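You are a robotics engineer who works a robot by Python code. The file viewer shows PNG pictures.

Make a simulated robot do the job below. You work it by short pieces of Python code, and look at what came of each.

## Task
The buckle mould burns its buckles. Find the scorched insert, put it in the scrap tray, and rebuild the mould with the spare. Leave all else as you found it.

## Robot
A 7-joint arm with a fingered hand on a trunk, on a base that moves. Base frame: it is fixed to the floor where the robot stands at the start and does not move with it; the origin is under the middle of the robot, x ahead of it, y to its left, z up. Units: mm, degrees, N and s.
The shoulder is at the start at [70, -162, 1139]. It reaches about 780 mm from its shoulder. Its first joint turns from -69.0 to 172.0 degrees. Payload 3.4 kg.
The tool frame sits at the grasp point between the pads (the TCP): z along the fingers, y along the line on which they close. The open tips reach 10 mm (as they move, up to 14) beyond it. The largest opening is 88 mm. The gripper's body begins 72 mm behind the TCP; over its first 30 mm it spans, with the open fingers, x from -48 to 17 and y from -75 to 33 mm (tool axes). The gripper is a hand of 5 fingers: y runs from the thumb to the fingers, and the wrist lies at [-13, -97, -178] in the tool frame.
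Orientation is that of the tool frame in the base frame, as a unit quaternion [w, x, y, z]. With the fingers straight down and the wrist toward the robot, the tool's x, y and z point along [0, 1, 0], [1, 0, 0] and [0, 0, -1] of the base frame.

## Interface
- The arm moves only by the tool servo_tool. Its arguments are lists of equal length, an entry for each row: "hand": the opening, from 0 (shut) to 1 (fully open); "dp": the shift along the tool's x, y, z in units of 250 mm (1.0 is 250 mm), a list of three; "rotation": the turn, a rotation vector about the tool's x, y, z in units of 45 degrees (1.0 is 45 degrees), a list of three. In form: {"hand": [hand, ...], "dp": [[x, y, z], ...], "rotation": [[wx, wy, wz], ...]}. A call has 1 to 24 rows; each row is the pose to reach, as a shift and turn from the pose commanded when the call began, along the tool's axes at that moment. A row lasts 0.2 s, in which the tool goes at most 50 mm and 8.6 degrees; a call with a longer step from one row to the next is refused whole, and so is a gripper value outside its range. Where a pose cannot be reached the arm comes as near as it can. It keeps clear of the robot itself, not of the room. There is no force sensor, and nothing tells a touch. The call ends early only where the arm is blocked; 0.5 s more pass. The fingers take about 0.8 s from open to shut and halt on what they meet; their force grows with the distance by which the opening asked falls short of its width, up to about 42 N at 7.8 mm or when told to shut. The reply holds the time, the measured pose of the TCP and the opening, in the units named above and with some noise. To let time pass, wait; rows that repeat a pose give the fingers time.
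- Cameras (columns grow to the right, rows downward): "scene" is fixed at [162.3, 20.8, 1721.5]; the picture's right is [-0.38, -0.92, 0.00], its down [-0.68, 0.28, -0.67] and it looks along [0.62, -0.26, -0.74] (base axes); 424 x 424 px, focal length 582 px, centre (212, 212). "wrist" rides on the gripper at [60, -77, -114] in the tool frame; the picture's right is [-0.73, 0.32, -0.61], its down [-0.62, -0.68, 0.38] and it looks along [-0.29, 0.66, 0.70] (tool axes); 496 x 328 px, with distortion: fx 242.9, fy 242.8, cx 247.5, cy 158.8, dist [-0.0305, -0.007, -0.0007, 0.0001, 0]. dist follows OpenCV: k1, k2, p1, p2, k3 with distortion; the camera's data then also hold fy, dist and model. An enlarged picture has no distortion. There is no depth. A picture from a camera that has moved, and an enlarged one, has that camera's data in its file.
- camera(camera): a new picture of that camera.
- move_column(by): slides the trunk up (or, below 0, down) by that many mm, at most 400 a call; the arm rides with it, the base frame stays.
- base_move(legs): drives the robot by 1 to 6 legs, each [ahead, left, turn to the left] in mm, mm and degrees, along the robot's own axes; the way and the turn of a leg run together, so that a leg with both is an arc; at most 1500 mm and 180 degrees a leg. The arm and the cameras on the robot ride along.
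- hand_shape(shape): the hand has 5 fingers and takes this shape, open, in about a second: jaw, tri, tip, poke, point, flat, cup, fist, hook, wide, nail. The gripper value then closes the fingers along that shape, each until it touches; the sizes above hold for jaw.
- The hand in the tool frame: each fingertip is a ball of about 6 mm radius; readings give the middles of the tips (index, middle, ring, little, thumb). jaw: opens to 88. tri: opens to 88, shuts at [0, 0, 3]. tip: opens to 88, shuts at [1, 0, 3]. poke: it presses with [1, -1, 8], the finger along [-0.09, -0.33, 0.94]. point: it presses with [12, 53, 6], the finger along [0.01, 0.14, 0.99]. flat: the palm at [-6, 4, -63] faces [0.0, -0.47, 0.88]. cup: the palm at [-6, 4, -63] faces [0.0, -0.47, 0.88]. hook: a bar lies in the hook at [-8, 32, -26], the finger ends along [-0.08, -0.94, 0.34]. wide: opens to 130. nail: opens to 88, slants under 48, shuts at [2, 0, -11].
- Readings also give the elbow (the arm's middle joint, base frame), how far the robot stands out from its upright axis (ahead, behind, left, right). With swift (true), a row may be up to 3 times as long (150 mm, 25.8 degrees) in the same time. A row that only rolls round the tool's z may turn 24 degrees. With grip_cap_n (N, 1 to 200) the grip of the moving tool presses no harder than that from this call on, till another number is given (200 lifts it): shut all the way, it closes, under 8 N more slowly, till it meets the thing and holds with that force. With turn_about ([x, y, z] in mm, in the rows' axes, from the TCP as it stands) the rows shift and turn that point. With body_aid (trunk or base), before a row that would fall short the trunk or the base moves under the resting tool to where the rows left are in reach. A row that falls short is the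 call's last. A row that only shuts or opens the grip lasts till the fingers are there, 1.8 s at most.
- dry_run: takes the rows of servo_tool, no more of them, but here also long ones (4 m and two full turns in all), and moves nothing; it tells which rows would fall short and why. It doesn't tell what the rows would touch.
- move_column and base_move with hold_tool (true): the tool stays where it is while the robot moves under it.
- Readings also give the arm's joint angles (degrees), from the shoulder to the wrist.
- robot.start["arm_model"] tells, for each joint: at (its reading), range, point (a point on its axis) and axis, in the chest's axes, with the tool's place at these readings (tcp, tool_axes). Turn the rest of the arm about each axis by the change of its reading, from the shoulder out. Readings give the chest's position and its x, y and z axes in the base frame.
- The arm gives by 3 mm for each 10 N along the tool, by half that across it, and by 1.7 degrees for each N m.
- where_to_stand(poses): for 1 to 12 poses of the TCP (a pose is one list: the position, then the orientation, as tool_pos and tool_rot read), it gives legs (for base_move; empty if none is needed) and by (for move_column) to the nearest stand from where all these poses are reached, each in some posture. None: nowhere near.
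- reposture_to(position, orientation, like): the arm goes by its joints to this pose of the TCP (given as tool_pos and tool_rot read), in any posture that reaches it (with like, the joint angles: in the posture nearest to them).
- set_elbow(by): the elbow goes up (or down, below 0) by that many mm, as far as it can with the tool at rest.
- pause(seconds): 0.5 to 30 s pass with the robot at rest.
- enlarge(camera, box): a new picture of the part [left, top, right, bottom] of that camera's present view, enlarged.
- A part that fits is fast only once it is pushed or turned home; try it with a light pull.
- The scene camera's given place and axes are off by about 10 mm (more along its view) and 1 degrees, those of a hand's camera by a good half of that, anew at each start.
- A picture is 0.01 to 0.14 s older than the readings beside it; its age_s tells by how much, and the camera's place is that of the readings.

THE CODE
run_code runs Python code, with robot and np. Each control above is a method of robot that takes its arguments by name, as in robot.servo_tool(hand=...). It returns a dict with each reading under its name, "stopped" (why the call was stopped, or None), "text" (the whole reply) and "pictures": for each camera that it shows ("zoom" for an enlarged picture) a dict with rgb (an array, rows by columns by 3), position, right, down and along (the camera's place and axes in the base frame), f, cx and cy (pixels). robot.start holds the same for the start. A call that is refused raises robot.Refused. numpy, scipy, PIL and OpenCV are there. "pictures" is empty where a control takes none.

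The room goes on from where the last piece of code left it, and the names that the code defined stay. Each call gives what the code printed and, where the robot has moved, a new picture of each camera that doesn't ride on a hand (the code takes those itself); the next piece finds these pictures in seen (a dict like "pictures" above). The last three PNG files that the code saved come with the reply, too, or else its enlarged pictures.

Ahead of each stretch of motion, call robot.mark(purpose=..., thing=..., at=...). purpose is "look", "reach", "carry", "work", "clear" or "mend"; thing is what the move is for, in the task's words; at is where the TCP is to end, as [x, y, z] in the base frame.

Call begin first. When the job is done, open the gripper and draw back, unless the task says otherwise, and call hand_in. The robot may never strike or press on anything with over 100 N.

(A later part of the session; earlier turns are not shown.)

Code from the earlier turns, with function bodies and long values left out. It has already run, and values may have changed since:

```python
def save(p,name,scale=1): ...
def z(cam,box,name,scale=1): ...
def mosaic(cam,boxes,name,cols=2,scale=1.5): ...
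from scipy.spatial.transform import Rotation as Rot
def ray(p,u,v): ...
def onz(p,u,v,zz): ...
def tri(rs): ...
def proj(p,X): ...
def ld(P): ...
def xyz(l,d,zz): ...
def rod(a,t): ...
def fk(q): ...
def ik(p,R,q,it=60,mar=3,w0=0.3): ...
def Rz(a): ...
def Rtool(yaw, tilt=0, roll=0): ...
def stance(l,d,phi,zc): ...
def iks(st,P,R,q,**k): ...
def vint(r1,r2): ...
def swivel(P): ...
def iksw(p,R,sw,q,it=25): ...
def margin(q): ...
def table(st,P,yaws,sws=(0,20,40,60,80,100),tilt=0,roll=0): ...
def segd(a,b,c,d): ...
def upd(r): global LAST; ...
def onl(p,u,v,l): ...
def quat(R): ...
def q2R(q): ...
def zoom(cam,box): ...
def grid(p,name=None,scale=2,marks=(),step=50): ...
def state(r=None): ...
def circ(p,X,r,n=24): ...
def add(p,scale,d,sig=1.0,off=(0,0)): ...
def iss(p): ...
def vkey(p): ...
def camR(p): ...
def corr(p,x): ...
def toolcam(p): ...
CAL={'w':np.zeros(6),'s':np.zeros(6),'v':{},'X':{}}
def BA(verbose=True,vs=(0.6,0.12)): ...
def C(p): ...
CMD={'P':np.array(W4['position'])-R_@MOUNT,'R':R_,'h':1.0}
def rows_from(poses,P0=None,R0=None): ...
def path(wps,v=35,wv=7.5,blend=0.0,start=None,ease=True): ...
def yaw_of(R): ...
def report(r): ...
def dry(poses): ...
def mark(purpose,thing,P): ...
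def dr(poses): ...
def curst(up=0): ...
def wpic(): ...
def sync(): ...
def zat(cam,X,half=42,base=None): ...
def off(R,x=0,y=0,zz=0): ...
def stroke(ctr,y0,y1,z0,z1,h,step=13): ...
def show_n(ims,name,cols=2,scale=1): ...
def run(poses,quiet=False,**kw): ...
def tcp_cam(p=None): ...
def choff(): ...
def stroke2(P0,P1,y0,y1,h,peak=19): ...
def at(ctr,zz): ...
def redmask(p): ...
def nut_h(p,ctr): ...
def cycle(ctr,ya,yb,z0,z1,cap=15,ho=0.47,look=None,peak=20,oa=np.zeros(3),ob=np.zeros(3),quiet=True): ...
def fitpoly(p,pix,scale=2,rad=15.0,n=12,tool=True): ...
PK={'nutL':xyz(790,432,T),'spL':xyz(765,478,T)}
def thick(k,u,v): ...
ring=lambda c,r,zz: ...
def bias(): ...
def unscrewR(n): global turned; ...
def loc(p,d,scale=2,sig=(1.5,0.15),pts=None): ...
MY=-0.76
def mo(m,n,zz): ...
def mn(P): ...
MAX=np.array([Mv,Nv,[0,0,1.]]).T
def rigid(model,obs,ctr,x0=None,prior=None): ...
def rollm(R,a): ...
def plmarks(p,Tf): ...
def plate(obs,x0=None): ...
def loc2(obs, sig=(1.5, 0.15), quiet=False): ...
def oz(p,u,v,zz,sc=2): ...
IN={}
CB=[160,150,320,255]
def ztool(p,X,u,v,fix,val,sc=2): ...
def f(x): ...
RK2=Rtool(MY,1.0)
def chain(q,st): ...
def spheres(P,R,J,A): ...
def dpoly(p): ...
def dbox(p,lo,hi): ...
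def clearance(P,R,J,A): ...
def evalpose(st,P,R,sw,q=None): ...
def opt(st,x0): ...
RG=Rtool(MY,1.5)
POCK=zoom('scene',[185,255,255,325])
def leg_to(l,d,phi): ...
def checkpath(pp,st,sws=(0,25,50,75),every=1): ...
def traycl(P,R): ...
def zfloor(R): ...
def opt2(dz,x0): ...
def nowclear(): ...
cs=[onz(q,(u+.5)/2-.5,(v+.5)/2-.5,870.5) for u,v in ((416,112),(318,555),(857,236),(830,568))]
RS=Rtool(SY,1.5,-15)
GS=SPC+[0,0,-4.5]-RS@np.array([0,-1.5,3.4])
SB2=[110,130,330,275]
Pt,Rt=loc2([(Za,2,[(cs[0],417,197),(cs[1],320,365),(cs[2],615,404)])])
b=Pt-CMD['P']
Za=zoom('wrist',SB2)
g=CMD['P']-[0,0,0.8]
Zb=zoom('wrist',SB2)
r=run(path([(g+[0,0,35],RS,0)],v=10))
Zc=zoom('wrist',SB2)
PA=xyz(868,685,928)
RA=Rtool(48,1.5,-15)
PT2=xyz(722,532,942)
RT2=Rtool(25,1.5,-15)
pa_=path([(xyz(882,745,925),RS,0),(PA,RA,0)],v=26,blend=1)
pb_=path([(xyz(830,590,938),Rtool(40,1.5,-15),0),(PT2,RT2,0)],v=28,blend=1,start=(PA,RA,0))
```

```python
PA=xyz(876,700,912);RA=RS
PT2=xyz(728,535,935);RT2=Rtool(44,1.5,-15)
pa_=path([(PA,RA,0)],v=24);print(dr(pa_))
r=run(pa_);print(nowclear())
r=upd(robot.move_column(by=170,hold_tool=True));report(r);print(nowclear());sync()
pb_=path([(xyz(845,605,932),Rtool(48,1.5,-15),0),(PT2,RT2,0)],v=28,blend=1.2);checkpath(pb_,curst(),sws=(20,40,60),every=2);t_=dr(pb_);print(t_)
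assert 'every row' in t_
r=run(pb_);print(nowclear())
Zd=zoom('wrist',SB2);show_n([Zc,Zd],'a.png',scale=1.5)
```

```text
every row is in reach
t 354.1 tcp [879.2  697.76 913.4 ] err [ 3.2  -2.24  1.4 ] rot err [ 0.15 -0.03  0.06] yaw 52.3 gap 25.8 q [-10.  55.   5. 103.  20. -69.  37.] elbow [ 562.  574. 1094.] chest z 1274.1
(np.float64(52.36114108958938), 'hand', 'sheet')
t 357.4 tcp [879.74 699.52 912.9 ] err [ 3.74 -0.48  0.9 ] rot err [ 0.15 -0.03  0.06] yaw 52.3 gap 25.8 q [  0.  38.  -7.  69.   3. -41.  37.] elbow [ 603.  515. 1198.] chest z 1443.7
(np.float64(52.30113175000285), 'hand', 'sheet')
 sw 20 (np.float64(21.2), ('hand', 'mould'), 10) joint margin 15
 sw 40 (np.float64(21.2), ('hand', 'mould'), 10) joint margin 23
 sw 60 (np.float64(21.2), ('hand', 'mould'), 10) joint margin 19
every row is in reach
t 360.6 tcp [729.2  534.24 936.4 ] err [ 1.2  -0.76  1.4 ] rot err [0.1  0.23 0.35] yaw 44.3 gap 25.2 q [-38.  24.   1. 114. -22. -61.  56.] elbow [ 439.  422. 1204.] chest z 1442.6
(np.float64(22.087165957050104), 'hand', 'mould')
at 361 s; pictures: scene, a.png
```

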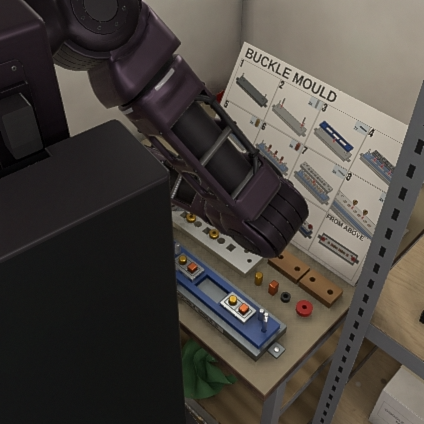

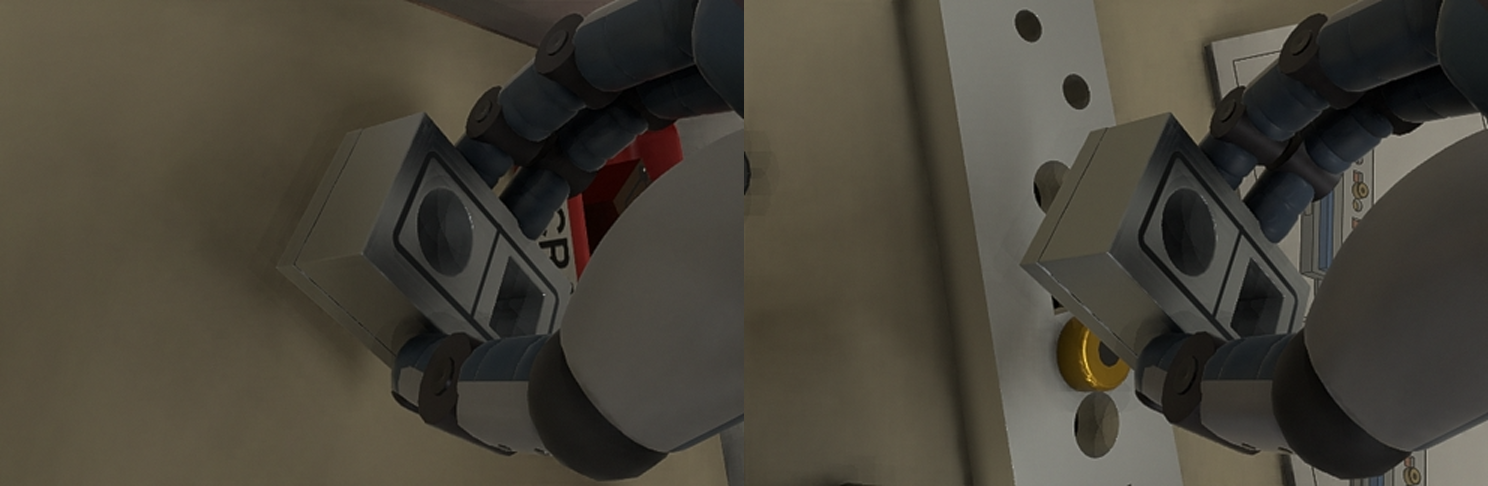

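```python
lg=leg_to(548,6,20);print(lg)
r=upd(robot.base_move(legs=[lg],hold_tool=True));report(r);print(ld(r['chest position']),r['robot x, y, heading'],nowclear());sync()
RSI=Rtool(MY,1.5,-15)
g=mo(1,-1,928)
pp=path([(xyz(610,505,945),Rtool(15,1.5,-15),0),(g+[0,0,8],RSI,0,22),(g,RSI,0,10)],v=28,blend=1.0);checkpath(pp,curst(),sws=(0,20,40),every=2);print(dr(pp+[(mo(1,-1,890),RSI,0)]))
Zd=zoom('wrist',SB2);grid(Zd,'a.png')
```

```text
[-112.92447314943956, 101.86082877932273, -59.52032329323558]
t 369.4 tcp [734.44 533.46 936.2 ] err [ 6.44 -1.54  1.2 ] rot err [-0.15  0.03  0.51] yaw 44.5 gap 24.2 q [ 27.   1. -39.  59.  -7. -46.  15.] elbow [ 491.  276. 1181.] chest z 1443.5
[ 550.18   10.25 1443.5 ] [506.6, 210.1, -45.9] (np.float64(25.559860248502616), 'hand', 'mould')
 sw 0 (np.float64(10.4), ('hand', 'mould'), 8) joint margin 13
 sw 20 (np.float64(10.4), ('hand', 'mould'), 8) joint margin 5
 sw 40 (np.float64(10.4), ('hand', 'mould'), 8) joint margin -1
every row is in reach
at 369 s; pictures: scene, a.png
```

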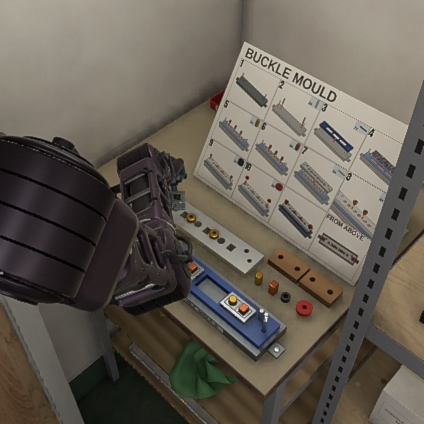

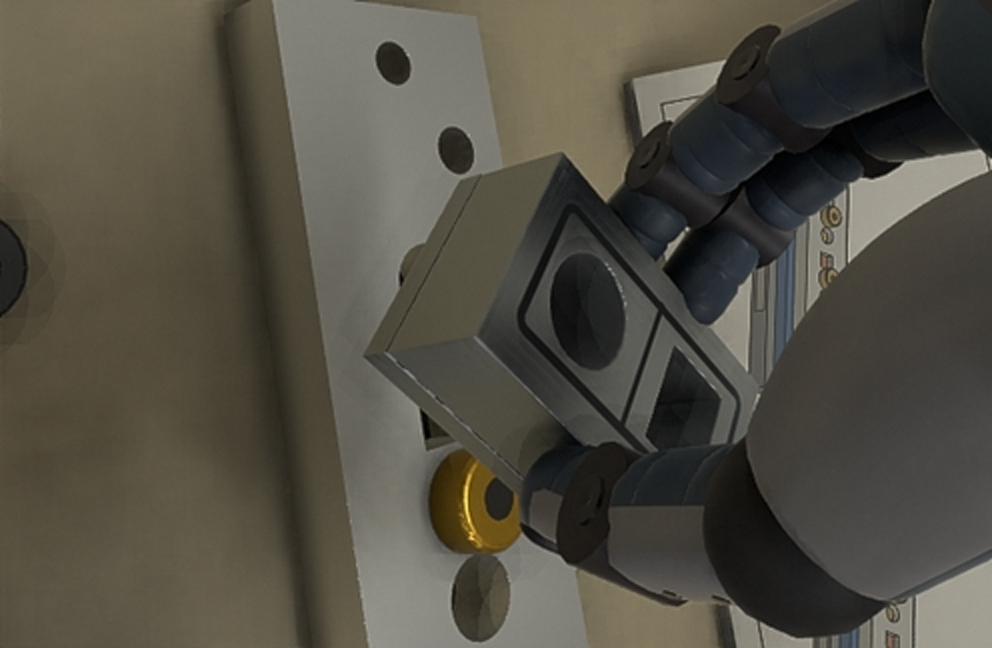

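```python
mark('carry','spare insert',mo(0,0,892))
r=run(pp);print(mn(tcp_cam()[0]))
HB=[90,110,330,268]
Za=zoom('wrist',HB);grid(Za,'a.png',marks=[proj(C(Za),IN[k]) for k in IN])
Sa=zoom('scene',[175,245,255,325]);grid(Sa,'b.png')
```

```text
t 372.3 tcp [557.84 459.87 930.3 ] err [-0.21 -1.21  2.3 ] rot err [-0.1   0.04 -0.1 ] yaw -0.9 gap 24.0 q [  2.   8. -26.  90. -30. -74.  49.] elbow [ 406.  177. 1137.] chest z 1443.4
[ -0.97   0.19 929.42]
at 372 s; pictures: scene, a.png, b.png
```

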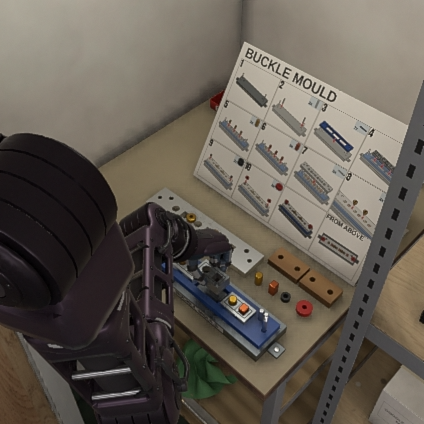

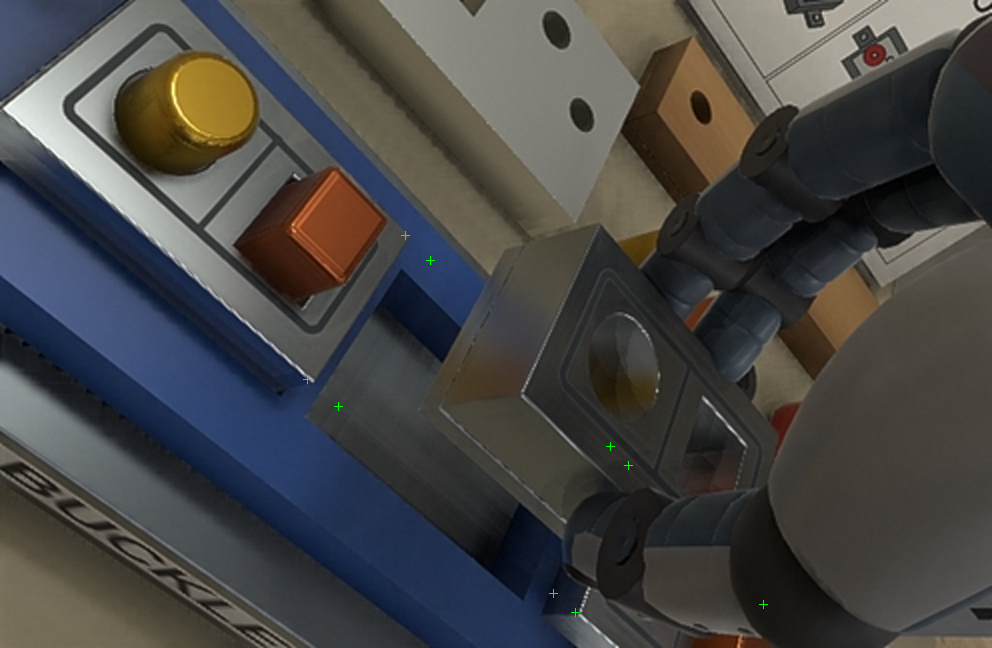

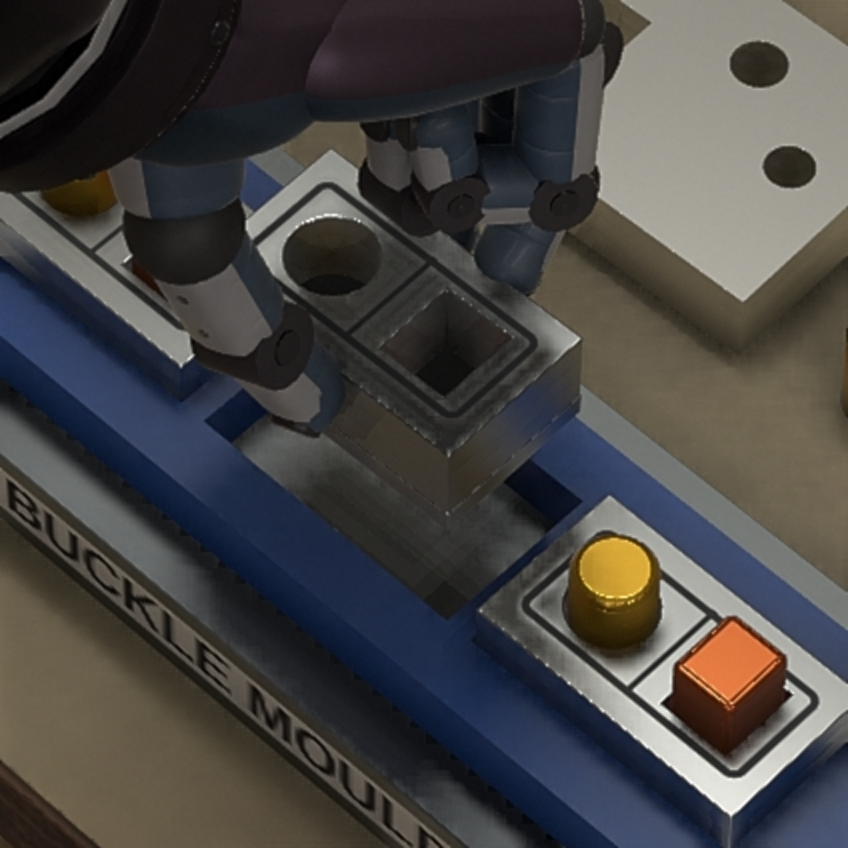

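```python
def px(u,v,sc): return np.array([(u+.5)/sc-.5,(v+.5)/sc-.5])
def sfix(p,sc,d):
    # shift a scene zoom so that the given fixed points fall on their pixels
    q=corr(p,CAL['s']);e=np.array([px(u,v,sc)-proj(q,X) for X,u,v in d]);m=e.mean(0);print('scene fix',m.round(2),'res',np.abs(e-m).max().round(2))
    p['cx']=p['cx']+m[0];p['cy']=p['cy']+m[1]
sfix(POCK,2,[(IN['3BL'],575,446),(IN['3FL'],425,577),(IN['3FR'],715,812),(IN['1BR'],236,173),(IN['1FR'],84,296)])
pk=[oz(POCK,u,v,882.5) for u,v in ((114,360),(269,232),(543,452),(390,587))];print('pocket',pk,np.mean(pk,0))
Pt,Rt=loc2([(Za,2,[(IN['1FL'],3,106),(IN['1FR'],313,381),(IN['1BR'],409,236),(IN['3FL'],580,614)])])
print('pocket by wrist',[oz(Za,u,v,882.5) for u,v in ((305,415),(402,269),(526,600))])
sfix(Sa,2,[(IN['3BL'],608,497),(IN['3FL'],477,610),(IN['3FR'],730,820),(IN['1FR'],182,367)])
SPM={}
for k,(a,b_) in {'FL':(1,-1),'BL':(1,1),'BR':(-1,1),'FR':(-1,-1)}.items():
    SPM['t'+k]=mo(27.8*a,15.75*b_,890.6);SPM['b'+k]=mo(27.9*a,15.85*b_,868.7)
def spare(obs,z0=38):
    x,Tf,e=rigid(SPM,obs,mo(0,0,868.5),x0=np.r_[0,0,z0,0,0,0.])
    print('spare bottom centre (m,n,z above floor)',MAX.T@x[:3],'rot about (m,n,z)',MAX.T@x[3:],'res %.1f'%e);return x,Tf
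ow=(Za,2,{'tFL':(523,394),'tBL':(599,224),'bFL':(420,410),'bBL':(506,248)})
os_=(Sa,2,{'tBL':(331,151),'tBR':(581,339),'tFR':(451,454),'bFR':(449,521),'bBR':(580,408)})
x,Tf=spare([ow,os_])
```

```text
scene fix [-1.15  2.59] res 1.38
pocket [array([ 27.84, -16.53, 882.5 ]), array([ 27.69,  15.98, 882.5 ]), array([-28.5 ,  15.71, 882.5 ]), array([-28.57, -16.65, 882.5 ])] [ -0.38  -0.37 882.5 ]
loc: shift [ 0.81 -0.5  -0.27] rot [ 0.07 -0.02 -0.05] res 0.9 tcp(mn) [ -0.03  -0.18 929.15] bias(mn) [-1.03  0.82  1.15] rot err [-0.11  0.04  0.02]
pocket by wrist [array([ 28.8 , -16.76, 882.5 ]), array([ 28.58,  15.47, 882.5 ]), array([-28.33, -16.43, 882.5 ])]
scene fix [-1.27  3.14] res 1.19
spare bottom centre (m,n,z above floor) [-0.86 -1.59 40.55] rot about (m,n,z) [-0.96 -0.76  1.41] res 5.4
at 372 s; pictures: none, as the robot has not moved
```

```python
Zh=zoom('wrist',[180,155,290,250]);Sh=zoom('scene',[195,255,245,305]);sfx=(Sa['cx'],Sa['cy'])
def sshift(p,dx=-1.2,dy=3.0,f0=None):
    k=p['f']/(f0 or Sa['f']);p['cx']+=dx*k;p['cy']+=dy*k
sshift(Sh)
grid(Zh,'a.png',marks=[proj(C(Zh),Tf(SPM[k])) for k in SPM]);grid(Sh,'b.png',scale=2.5,marks=[proj(C(Sh),Tf(SPM[k])) for k in SPM])
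```

```text
at 372 s; pictures: a.png, b.png
```

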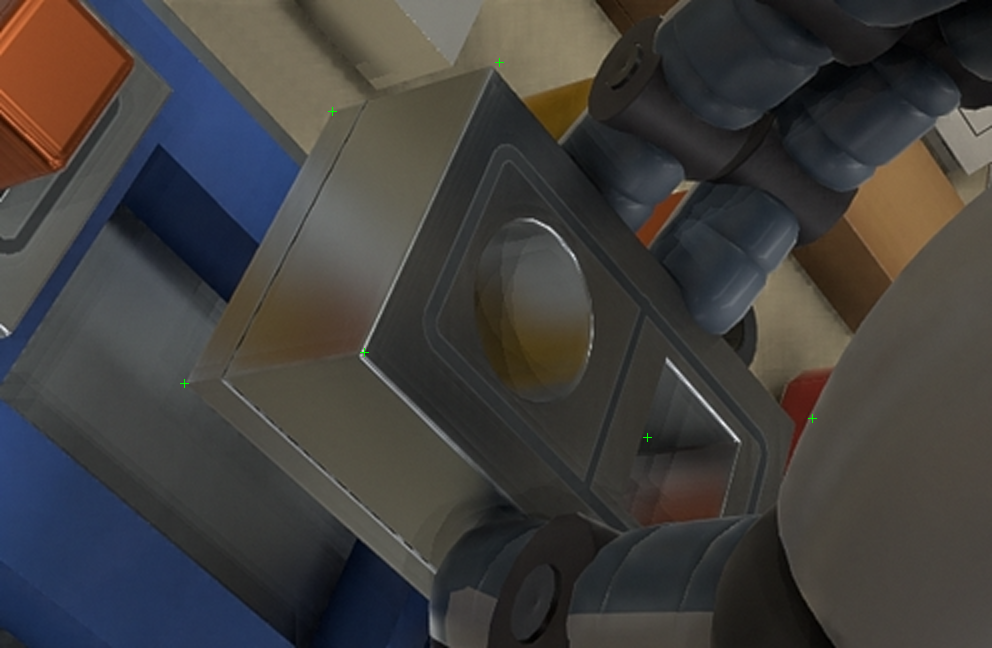

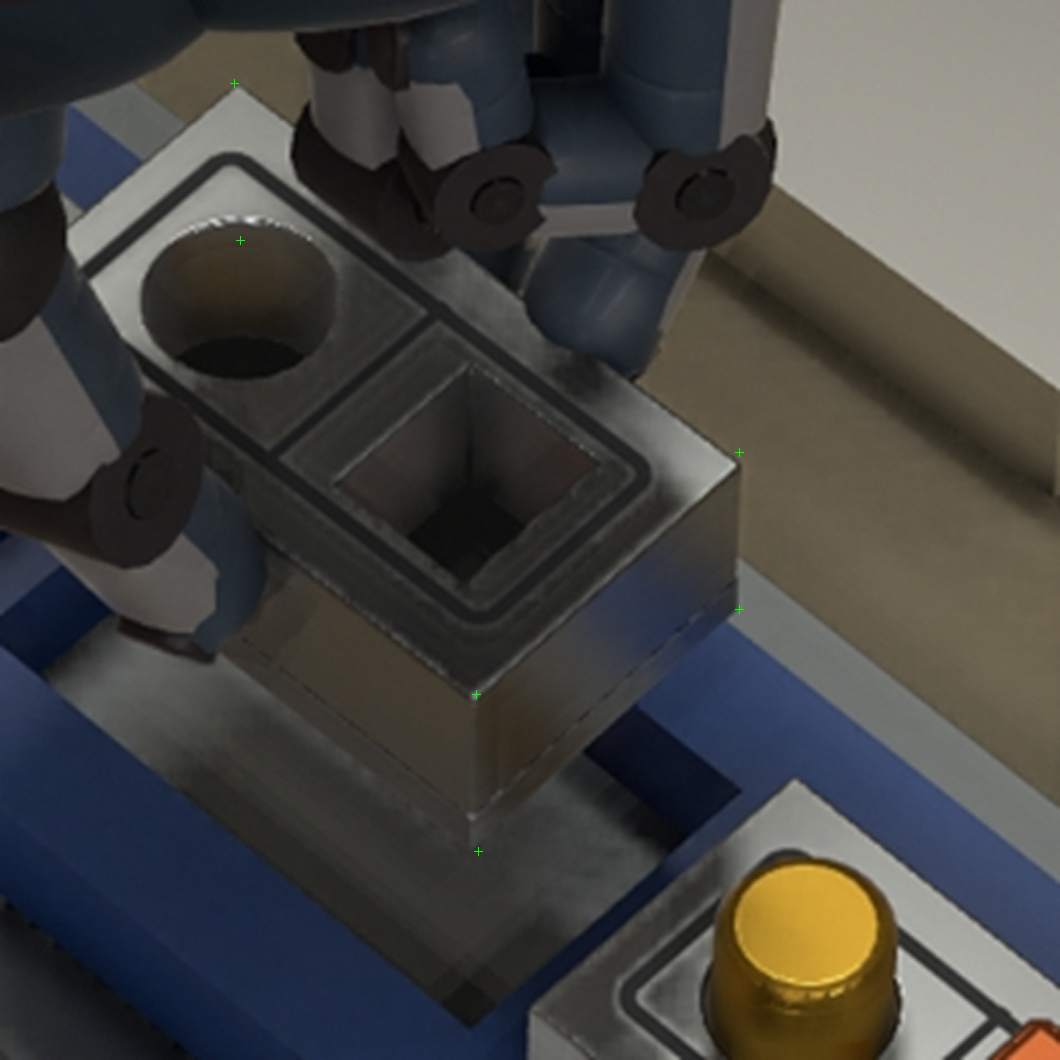

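```python
for k,(a,b_) in {'FL':(1,-1),'BL':(1,1),'BR':(-1,1),'FR':(-1,-1)}.items(): SPM['s'+k]=mo(27.85*a,15.75*b_,873.5)
Sh=zoom('scene',[195,255,245,305]);sshift(Sh)
print('scene pocket FR,BR',oz(Sh,469,1027,882.5,2.5),oz(Sh,741,792,882.5,2.5),'3BL',oz(Sh,796,778,890.7,2.5),'3FL',oz(Sh,528,1008,890.7,2.5))
print('wrist pocket FL,BL',oz(Zh,0,395,882.5),oz(Zh,158,144,882.5))
ow=(Zh,2,{'tFL':(362,355),'tBL':(494,68),'bFL':(186,383),'sFL':(223,380),'sBL':(366,101),'bBL':(335,112)})
os_=(Sh,2.5,{'tBL':(236,86),'tBR':(738,463),'tFR':(474,697),'sFR':(471,818),'sBR':(738,580),'bBR':(738,610)})
spare([ow]);spare([os_]);x,Tf=spare([ow,os_])
```

```text
scene pocket FR,BR [-28.3  -16.47 882.5 ] [-28.56  16.06 882.5 ] 3BL [-34.5   16.01 890.7 ] 3FL [-34.1  -15.73 890.7 ]
wrist pocket FL,BL [ 28.13 -16.85 882.5 ] [ 28.66  15.35 882.5 ]
spare bottom centre (m,n,z above floor) [-2.25  0.36 38.66] rot about (m,n,z) [-2.09 -0.97  2.3 ] res 1.2
spare bottom centre (m,n,z above floor) [ 1.17  0.53 36.27] rot about (m,n,z) [-1.18 -0.3   0.99] res 1.7
spare bottom centre (m,n,z above floor) [-1.02 -1.8  40.46] rot about (m,n,z) [-1.1  -0.75  1.11] res 2.9
at 372 s; pictures: 557_zoom.png
```

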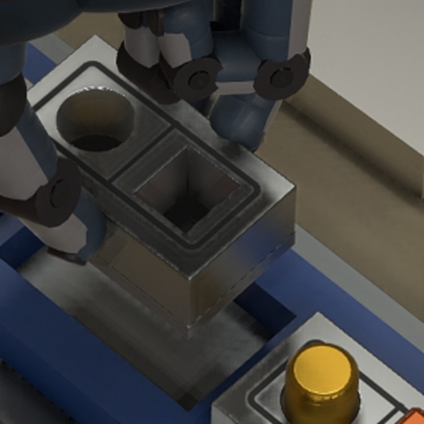

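```python
PC=np.array([-0.1,-0.45])
def target_for(x,ctr0,goal,gain_r=1.0):
    """tool command that brings the held thing (fit x about ctr0) to goal with no tilt"""
    c=ctr0+x[:3];Rr=Rot.from_rotvec(-gain_r*np.radians(x[3:])).as_matrix()
    return goal+Rr@(CMD['P']-c),Rr@CMD['R']
Pn,Rn=target_for(x,mo(0,0,868.5),mo(PC[0],PC[1],868.5+17));print(MAX.T@(Pn-CMD['P']))
assert np.linalg.norm((Pn-CMD['P'])[:2])<4
r=run(path([(Pn+[0,0,8],Rn,0),(Pn,Rn,0,4)],v=7,blend=0.5));print(mn(tcp_cam()[0]),r['fingertips'])
def look_spare():
    global Zh,Sh,Zw
    Zw=zoom('wrist',HB);Zh=zoom('wrist',[180,155,290,250]);Sh=zoom('scene',[192,262,242,312]);sshift(Sh)
look_spare()
grid(Zw,'a.png',marks=[proj(C(Zw),IN[k]) for k in IN if k[0]!='2']);grid(Zh,'b.png');grid(Sh,'c.png',scale=2.5)
```

```text
[  0.65   1.75 -23.46]
t 373.8 tcp [558.68 461.97 906.9 ] err [-0.   -0.87  2.36] rot err [-0.3  -0.03 -0.06] yaw -1.9 gap 24.0 q [  3.   7. -26.  84. -30. -70.  52.] elbow [ 413.  179. 1137.] chest z 1443.4
[  0.26  -0.52 905.36] [[6.8, 16.2, 3.9], [-7.8, 17.8, 2.4], [-22.2, -3.9, -55.1], [-31.6, -4.4, -59.1], [-0.2, -22.6, 2.4]]
at 374 s; pictures: scene, a.png, b.png, c.png
```

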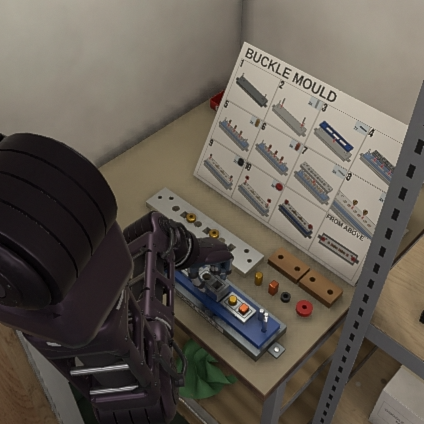

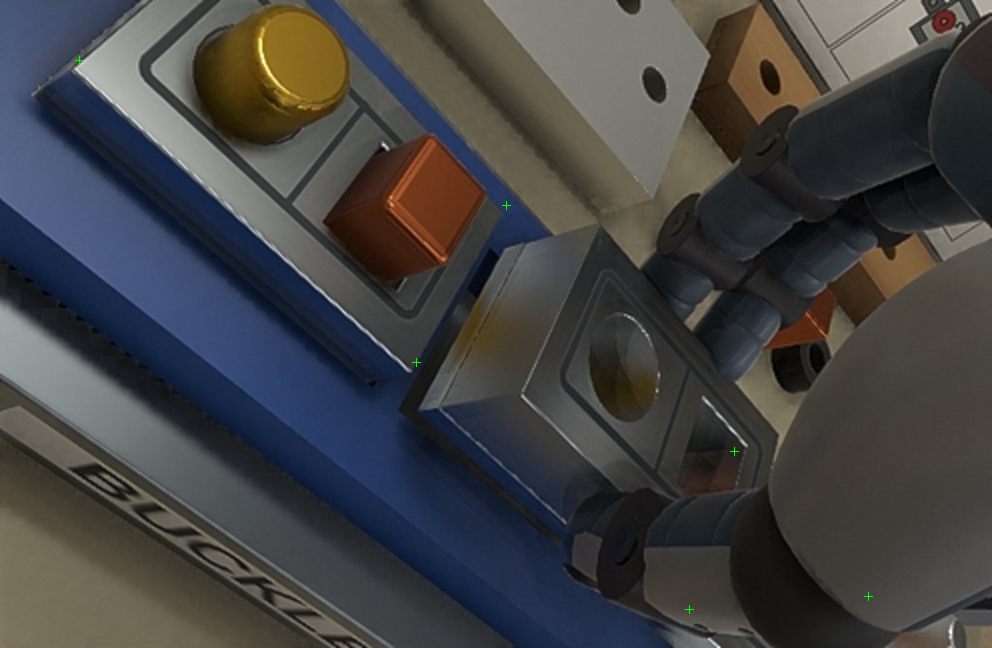

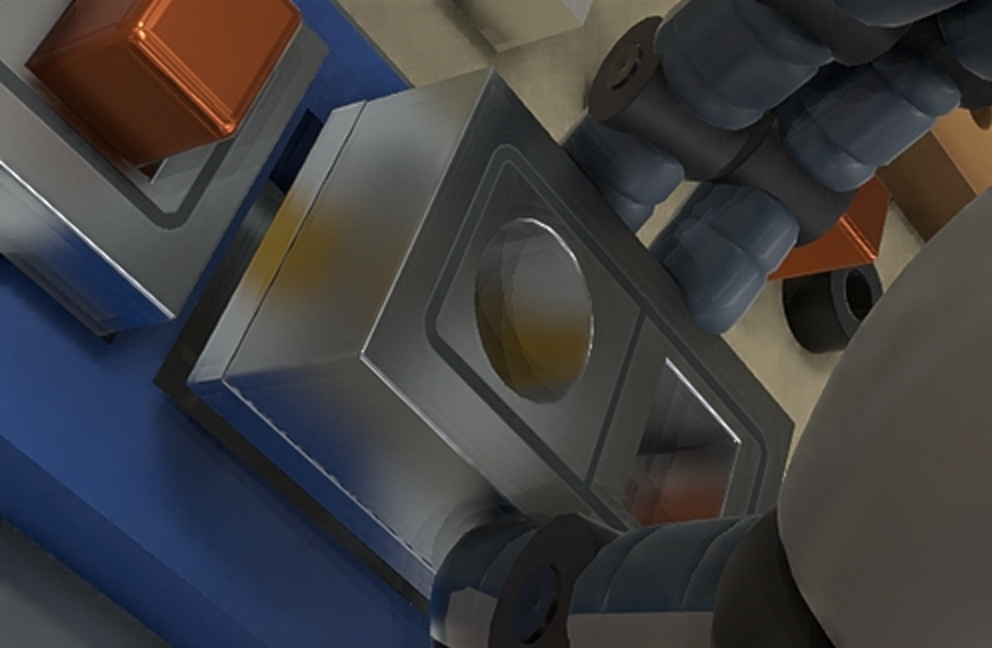

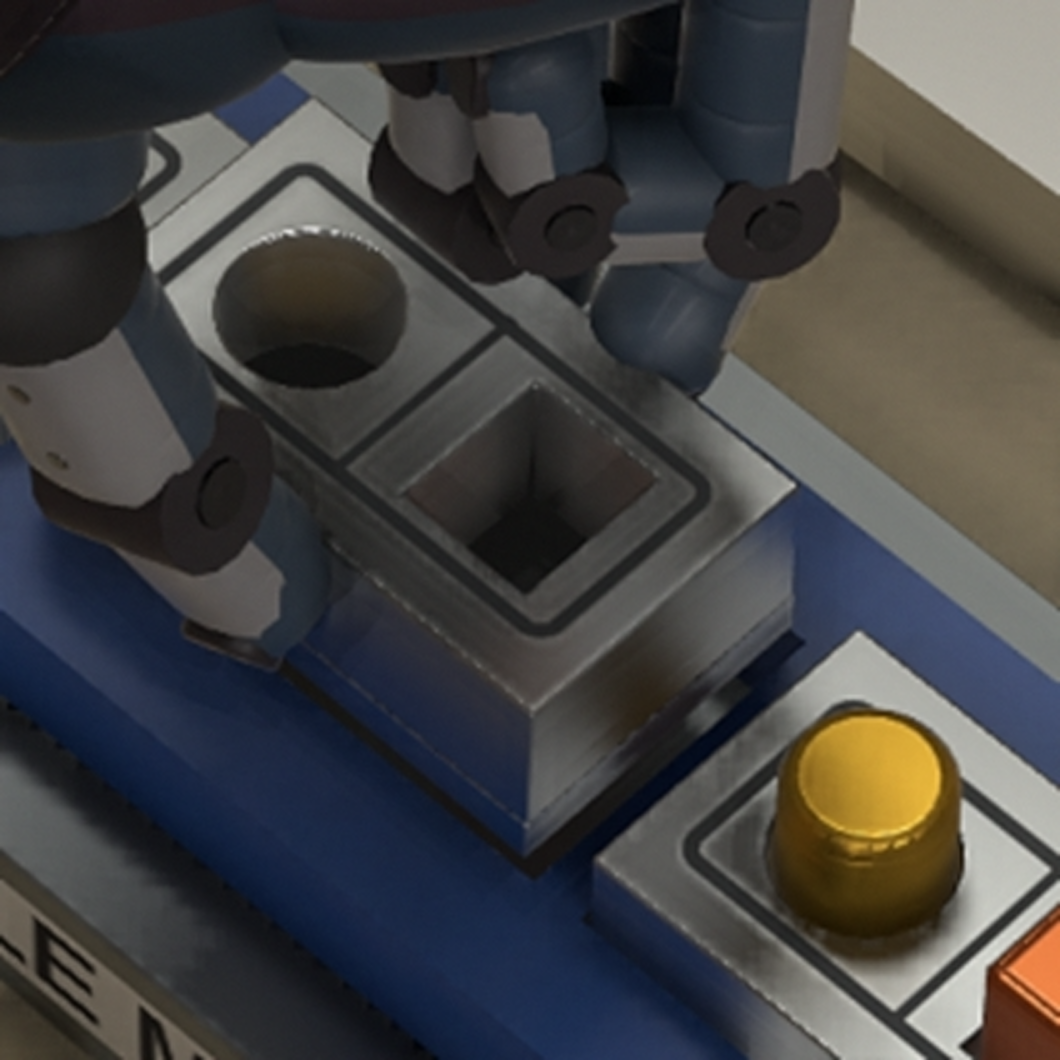

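```python
Pt,Rt=loc2([(Zw,2,[(IN['1FL'],75,68),(IN['1FR'],409,372),(IN['1BR'],503,211)]),(Zh,2,[(IN['1FR'],172,318),(IN['1BR'],329,51)])])
pw=[oz(Zh,154,382,882.5),oz(Zh,308,110,882.5)];ps_=[oz(Sh,533,877,882.5,2.5),oz(Sh,804,641,882.5,2.5)];print(pw,ps_,'3BL',oz(Sh,860,630,890.7,2.5),oz(Sh,594,858,890.7,2.5))
owp={'tFL':(362,355),'tBL':(494,68),'bFL':(186,383),'sFL':(223,380),'sBL':(366,101),'bBL':(335,112),'tBR':(795,424)}
os_=(Sh,2.5,{'tBL':(314,98),'tBR':(795,487),'tFR':(534,710),'sFR':(526,826),'sBR':(792,601),'bBR':(791,627),'bFR':(525,856)})
x,Tf=spare([(Zh,2,owp),os_],17)
print({k:mn(Tf(SPM[k])) for k in ('bFL','bBL','bFR','bBR')})
zb=mn(Tf(SPM['bFL']))[2]
print('direct',oz(Zh,186,383,zb),oz(Zh,335,112,zb),oz(Sh,525,856,zb,2.5),oz(Sh,791,627,zb,2.5))
```

```text
loc: shift [0.27 1.17 0.44] rot [ 0.08 -0.01 -0.12] res 1.2 tcp(mn) [  0.64   0.84 905.86] bias(mn) [-1.01  0.08  1.32] rot err [-0.37  0.09  0.19]
[array([ 28.54, -16.8 , 882.5 ]), array([ 28.57,  15.53, 882.5 ])] [array([-28.23, -16.34, 882.5 ]), array([-28.36,  16.22, 882.5 ])] 3BL [-34.57  16.   890.7 ] [-34.15 -15.49 890.7 ]
spare bottom centre (m,n,z above floor) [ 0.11 -0.99 16.45] rot about (m,n,z) [0.15 1.07 0.22] res 3.7
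{'bFL': array([ 27.94, -16.95, 885.71]), 'bBL': array([ 28.06,  14.75, 885.63]), 'bFR': array([-27.85, -16.73, 884.67]), 'bBR': array([-27.73,  14.97, 884.59])}
direct [ 27.57 -16.65 885.71] [ 27.61  15.21 885.71] [-27.77 -16.87 885.71] [-28.06  14.82 885.71]
at 374 s; pictures: none, as the robot has not moved
```

```python
x2=x.copy();x2[3:]*=0.5
Pn,Rn=target_for(x2,mo(0,0,868.5),mo(0.25,-0.6,868.5+16.4));print(MAX.T@(Pn-CMD['P']))
r=run(path([(Pn-[0,0,0.5],Rn,0,1),(Pn-[0,0,7],Rn,0)],v=1.6));print(mn(tcp_cam()[0]),r['fingertips'])
look_spare();grid(Zh,'a.png');grid(Sh,'b.png',scale=2.5)
```

```text
[ 0.32  0.37 -0.06]
t 375.2 tcp [557.84 461.39 898.7 ] err [-1.16 -1.83  1.22] rot err [-0.11  0.05  0.17] yaw -1.8 gap 23.8 q [  4.   7. -26.  82. -32. -69.  53.] elbow [ 417.  181. 1137.] chest z 1443.4
[  0.2    0.75 897.16] [[7.4, 17.8, 4.4], [-7.8, 17.8, 2.4], [-22.2, -3.9, -55.1], [-31.6, -4.4, -59.1], [-0.6, -21.6, 1.6]]
at 375 s; pictures: scene, a.png, b.png
```

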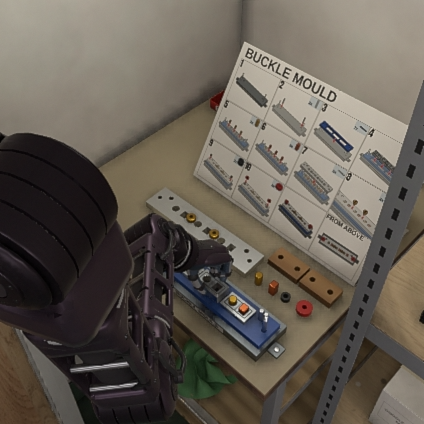

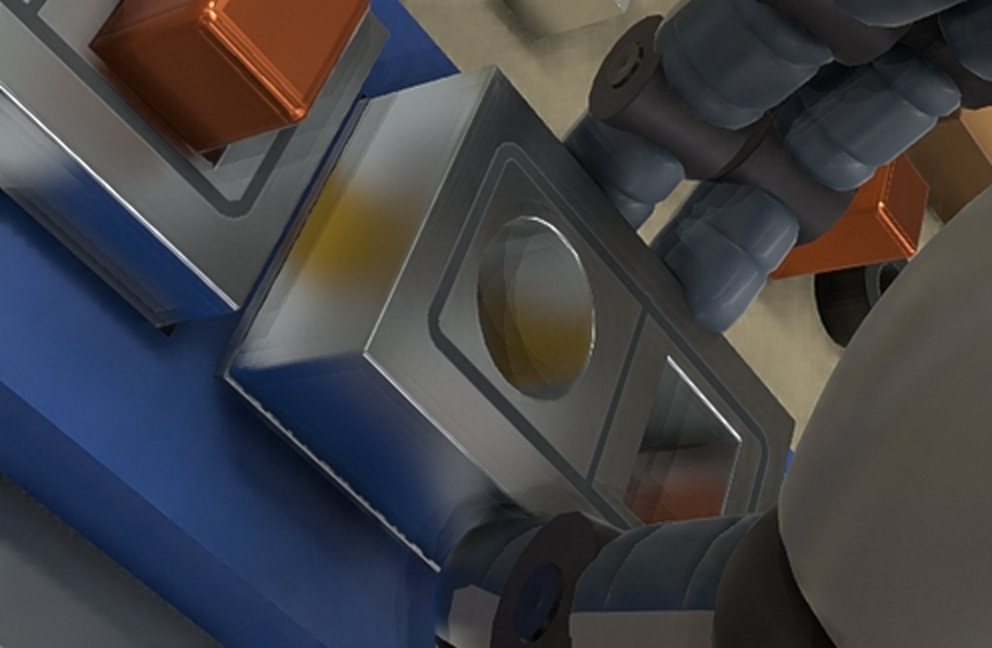

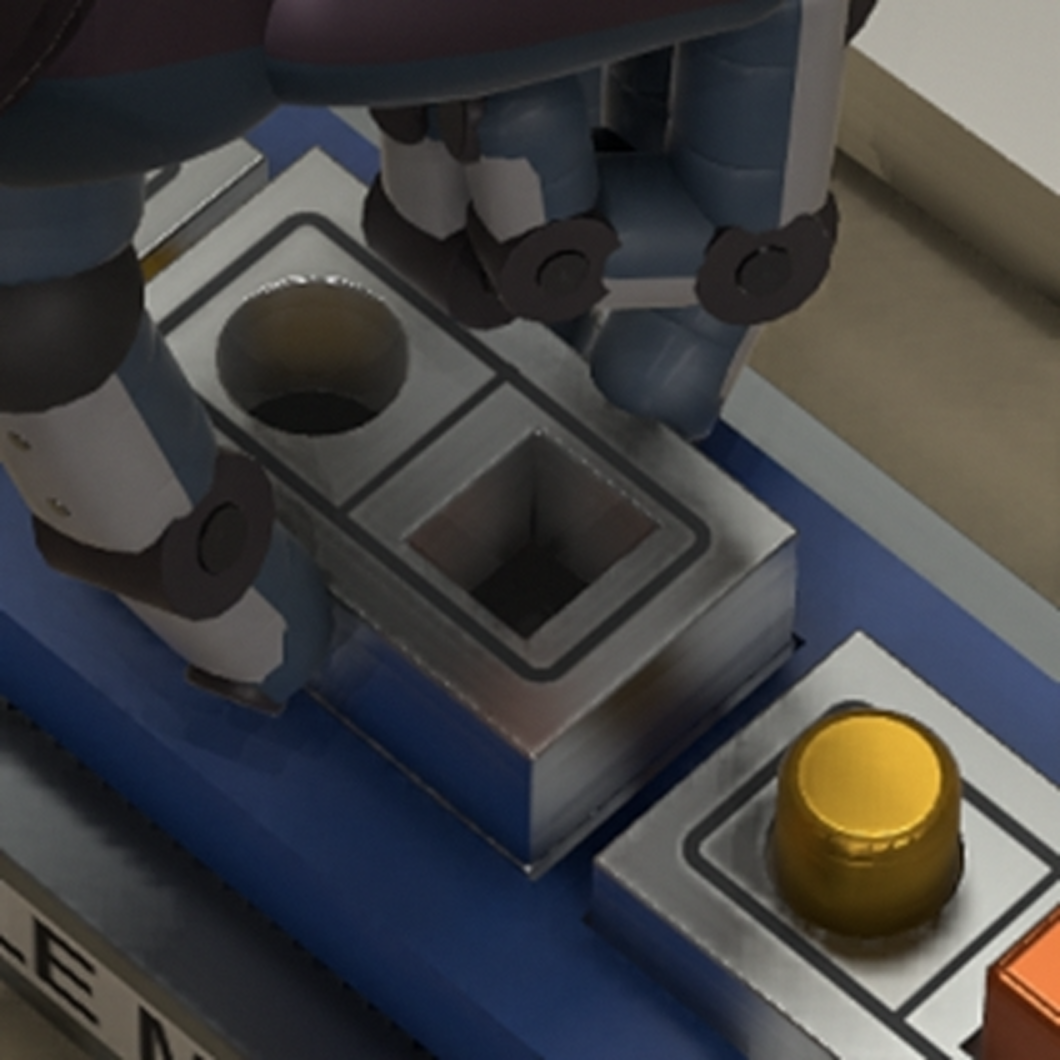

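```python
r=run(path([(CMD['P']-[0,0,4.3],CMD['R'],0)],v=2));print(mn(tcp_cam()[0]),r['fingertips'])
r=run([(CMD['P'],CMD['R'],0.45)]);print(mn(tcp_cam()[0]))
look_spare();grid(Zh,'a.png');grid(Sh,'b.png',scale=2.5,marks=[proj(C(Sh),IN[k]) for k in IN])
```

```text
t 376.1 tcp [559.66 461.96 895.2 ] err [ 0.67 -1.25  2.02] rot err [-0.11  0.05  0.17] yaw -1.8 gap 23.8 q [  4.   6. -26.  80. -32. -68.  53.] elbow [ 418.  181. 1138.] chest z 1443.4
[  0.95   1.65 893.52] [[7.2, 16.9, 3.7], [-7.8, 17.8, 2.4], [-22.2, -3.9, -55.1], [-31.6, -4.4, -59.1], [-0.8, -22.5, 2.5]]
t 377.5 tcp [559.47 461.66 894.9 ] err [ 0.47 -1.56  1.72] rot err [-0.11  0.05  0.17] yaw -1.8 gap 40.5 q [  4.   6. -26.  80. -32. -68.  53.] elbow [ 418.  181. 1138.] chest z 1443.4
[  0.74   1.42 893.22]
at 377 s; pictures: scene, a.png, b.png
```

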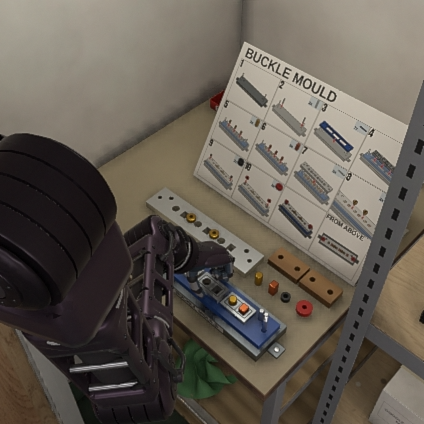

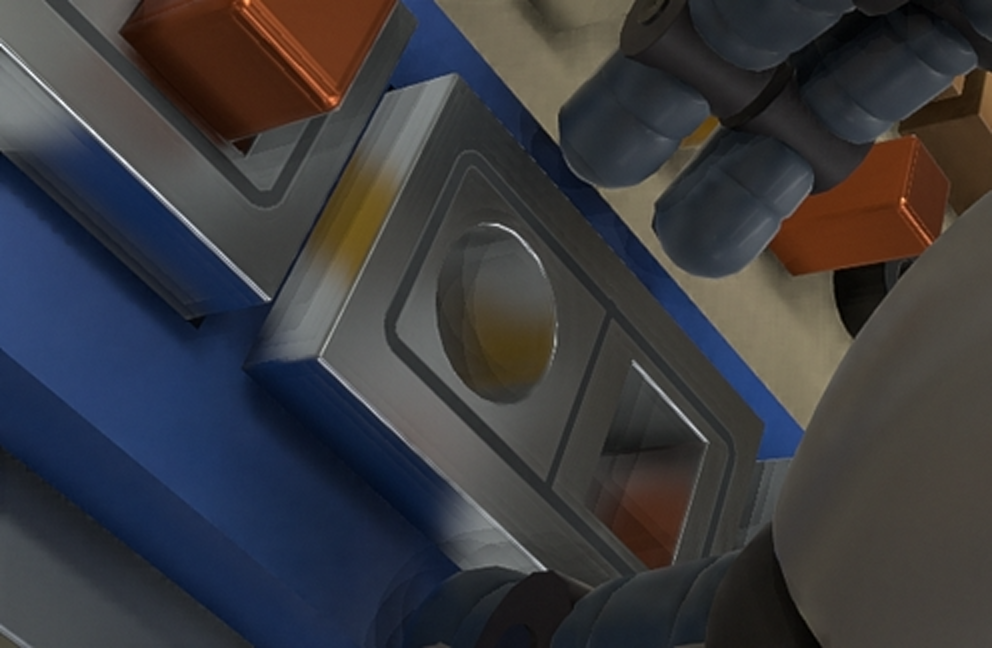

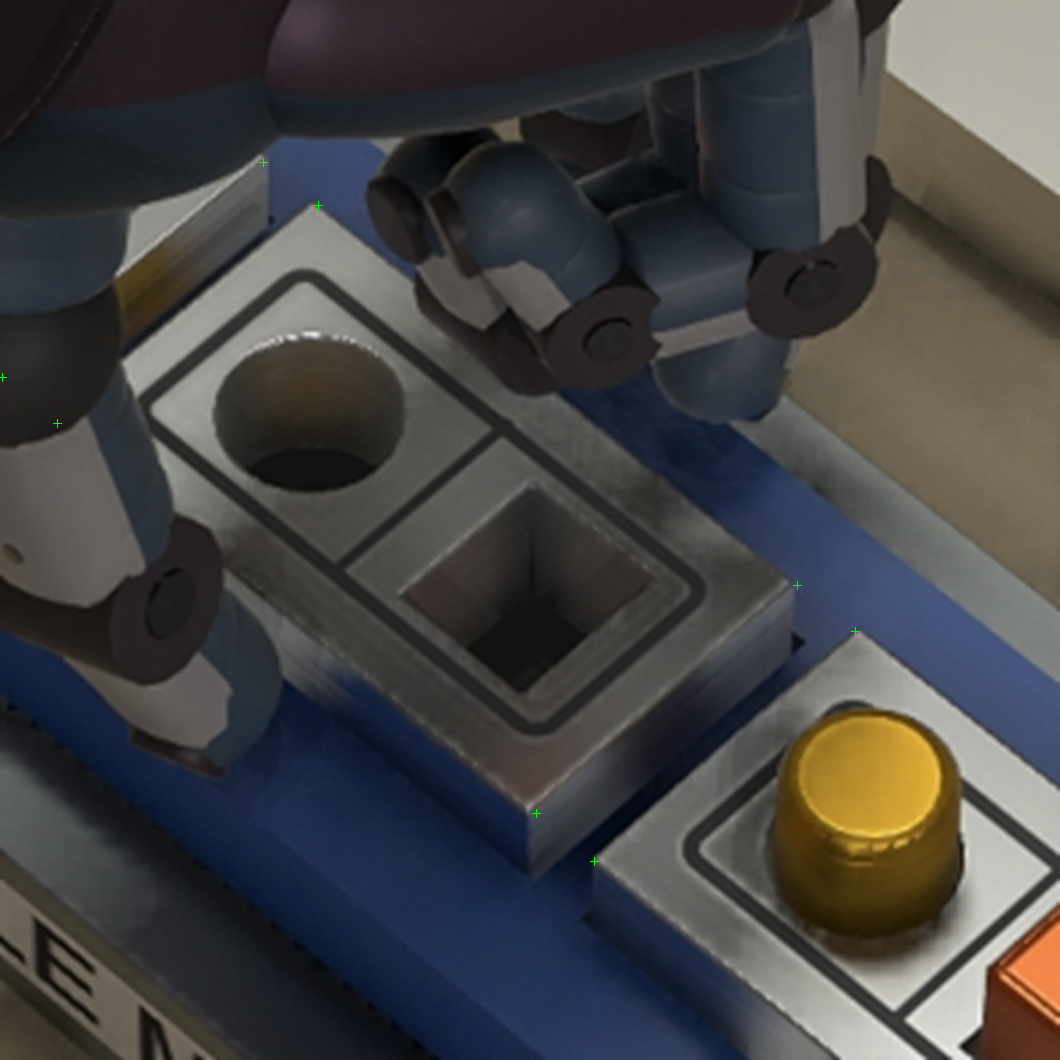

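```python
P0=CMD['P'].copy();R0=CMD['R']
g=mo(0.8,2.5,896.0)
mark('work','spare insert',g)
pp=path([(P0+[0,0,15],R0,0.45,10),(g+[0,0,12],RG,0.06)],wv=5,blend=0.5)+path([(g,RG,0.06)],v=3.5,start=(g+[0,0,12],RG,0.06))
r=run(pp,grip_cap_n=8);print(mn(tcp_cam()[0]),r['fingertips'])
look_spare();grid(Sh,'a.png',scale=2,marks=[proj(C(Sh),IN[k]) for k in IN]);grid(Zw,'b.png')
gr=PK['rd_cmd']
mark('reach','round core',gr)
r=run(path([(g+[0,0,25],RG,0.1,14),(gr+xyz(2,-8,48),RK2,0.4),(gr+[0,0,32],RK2,0.5)],v=28,blend=0.8));print(ld(tcp_cam()[0]))
r=upd(robot.hand_shape(shape='tip'));CMD['h']=1.0
Za=zoom('wrist',CB);grid(Za,'c.png')
```

```text
t 380.2 tcp [558.49 463.42 902.1 ] err [ 0.68 -1.16  6.1 ] rot err [-0.19  0.25 -0.26] yaw -1.0 gap 6.1 q [ -0.  13. -24.  88. -20. -57.  56.] elbow [ 374.  177. 1142.] chest z 1443.3
[ -0.53   2.45 901.77] [[7.1, 9.0, 2.8], [-8.0, 7.9, 3.1], [-20.8, -6.2, -45.4], [-31.2, -7.0, -52.0], [-0.6, -7.6, 1.6]]
t 382.1 tcp [517.57 543.12 910.  ] err [-0.43 -1.88  2.7 ] rot err [ 0.06  0.05 -0.04] yaw -0.8 gap 42.3 q [ 10.  18. -21.  77.  -8. -52.  49.] elbow [ 367.  229. 1154.] chest z 1443.2
[517.41 543.78 908.07]
at 383 s; pictures: scene, a.png, b.png, c.png
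```

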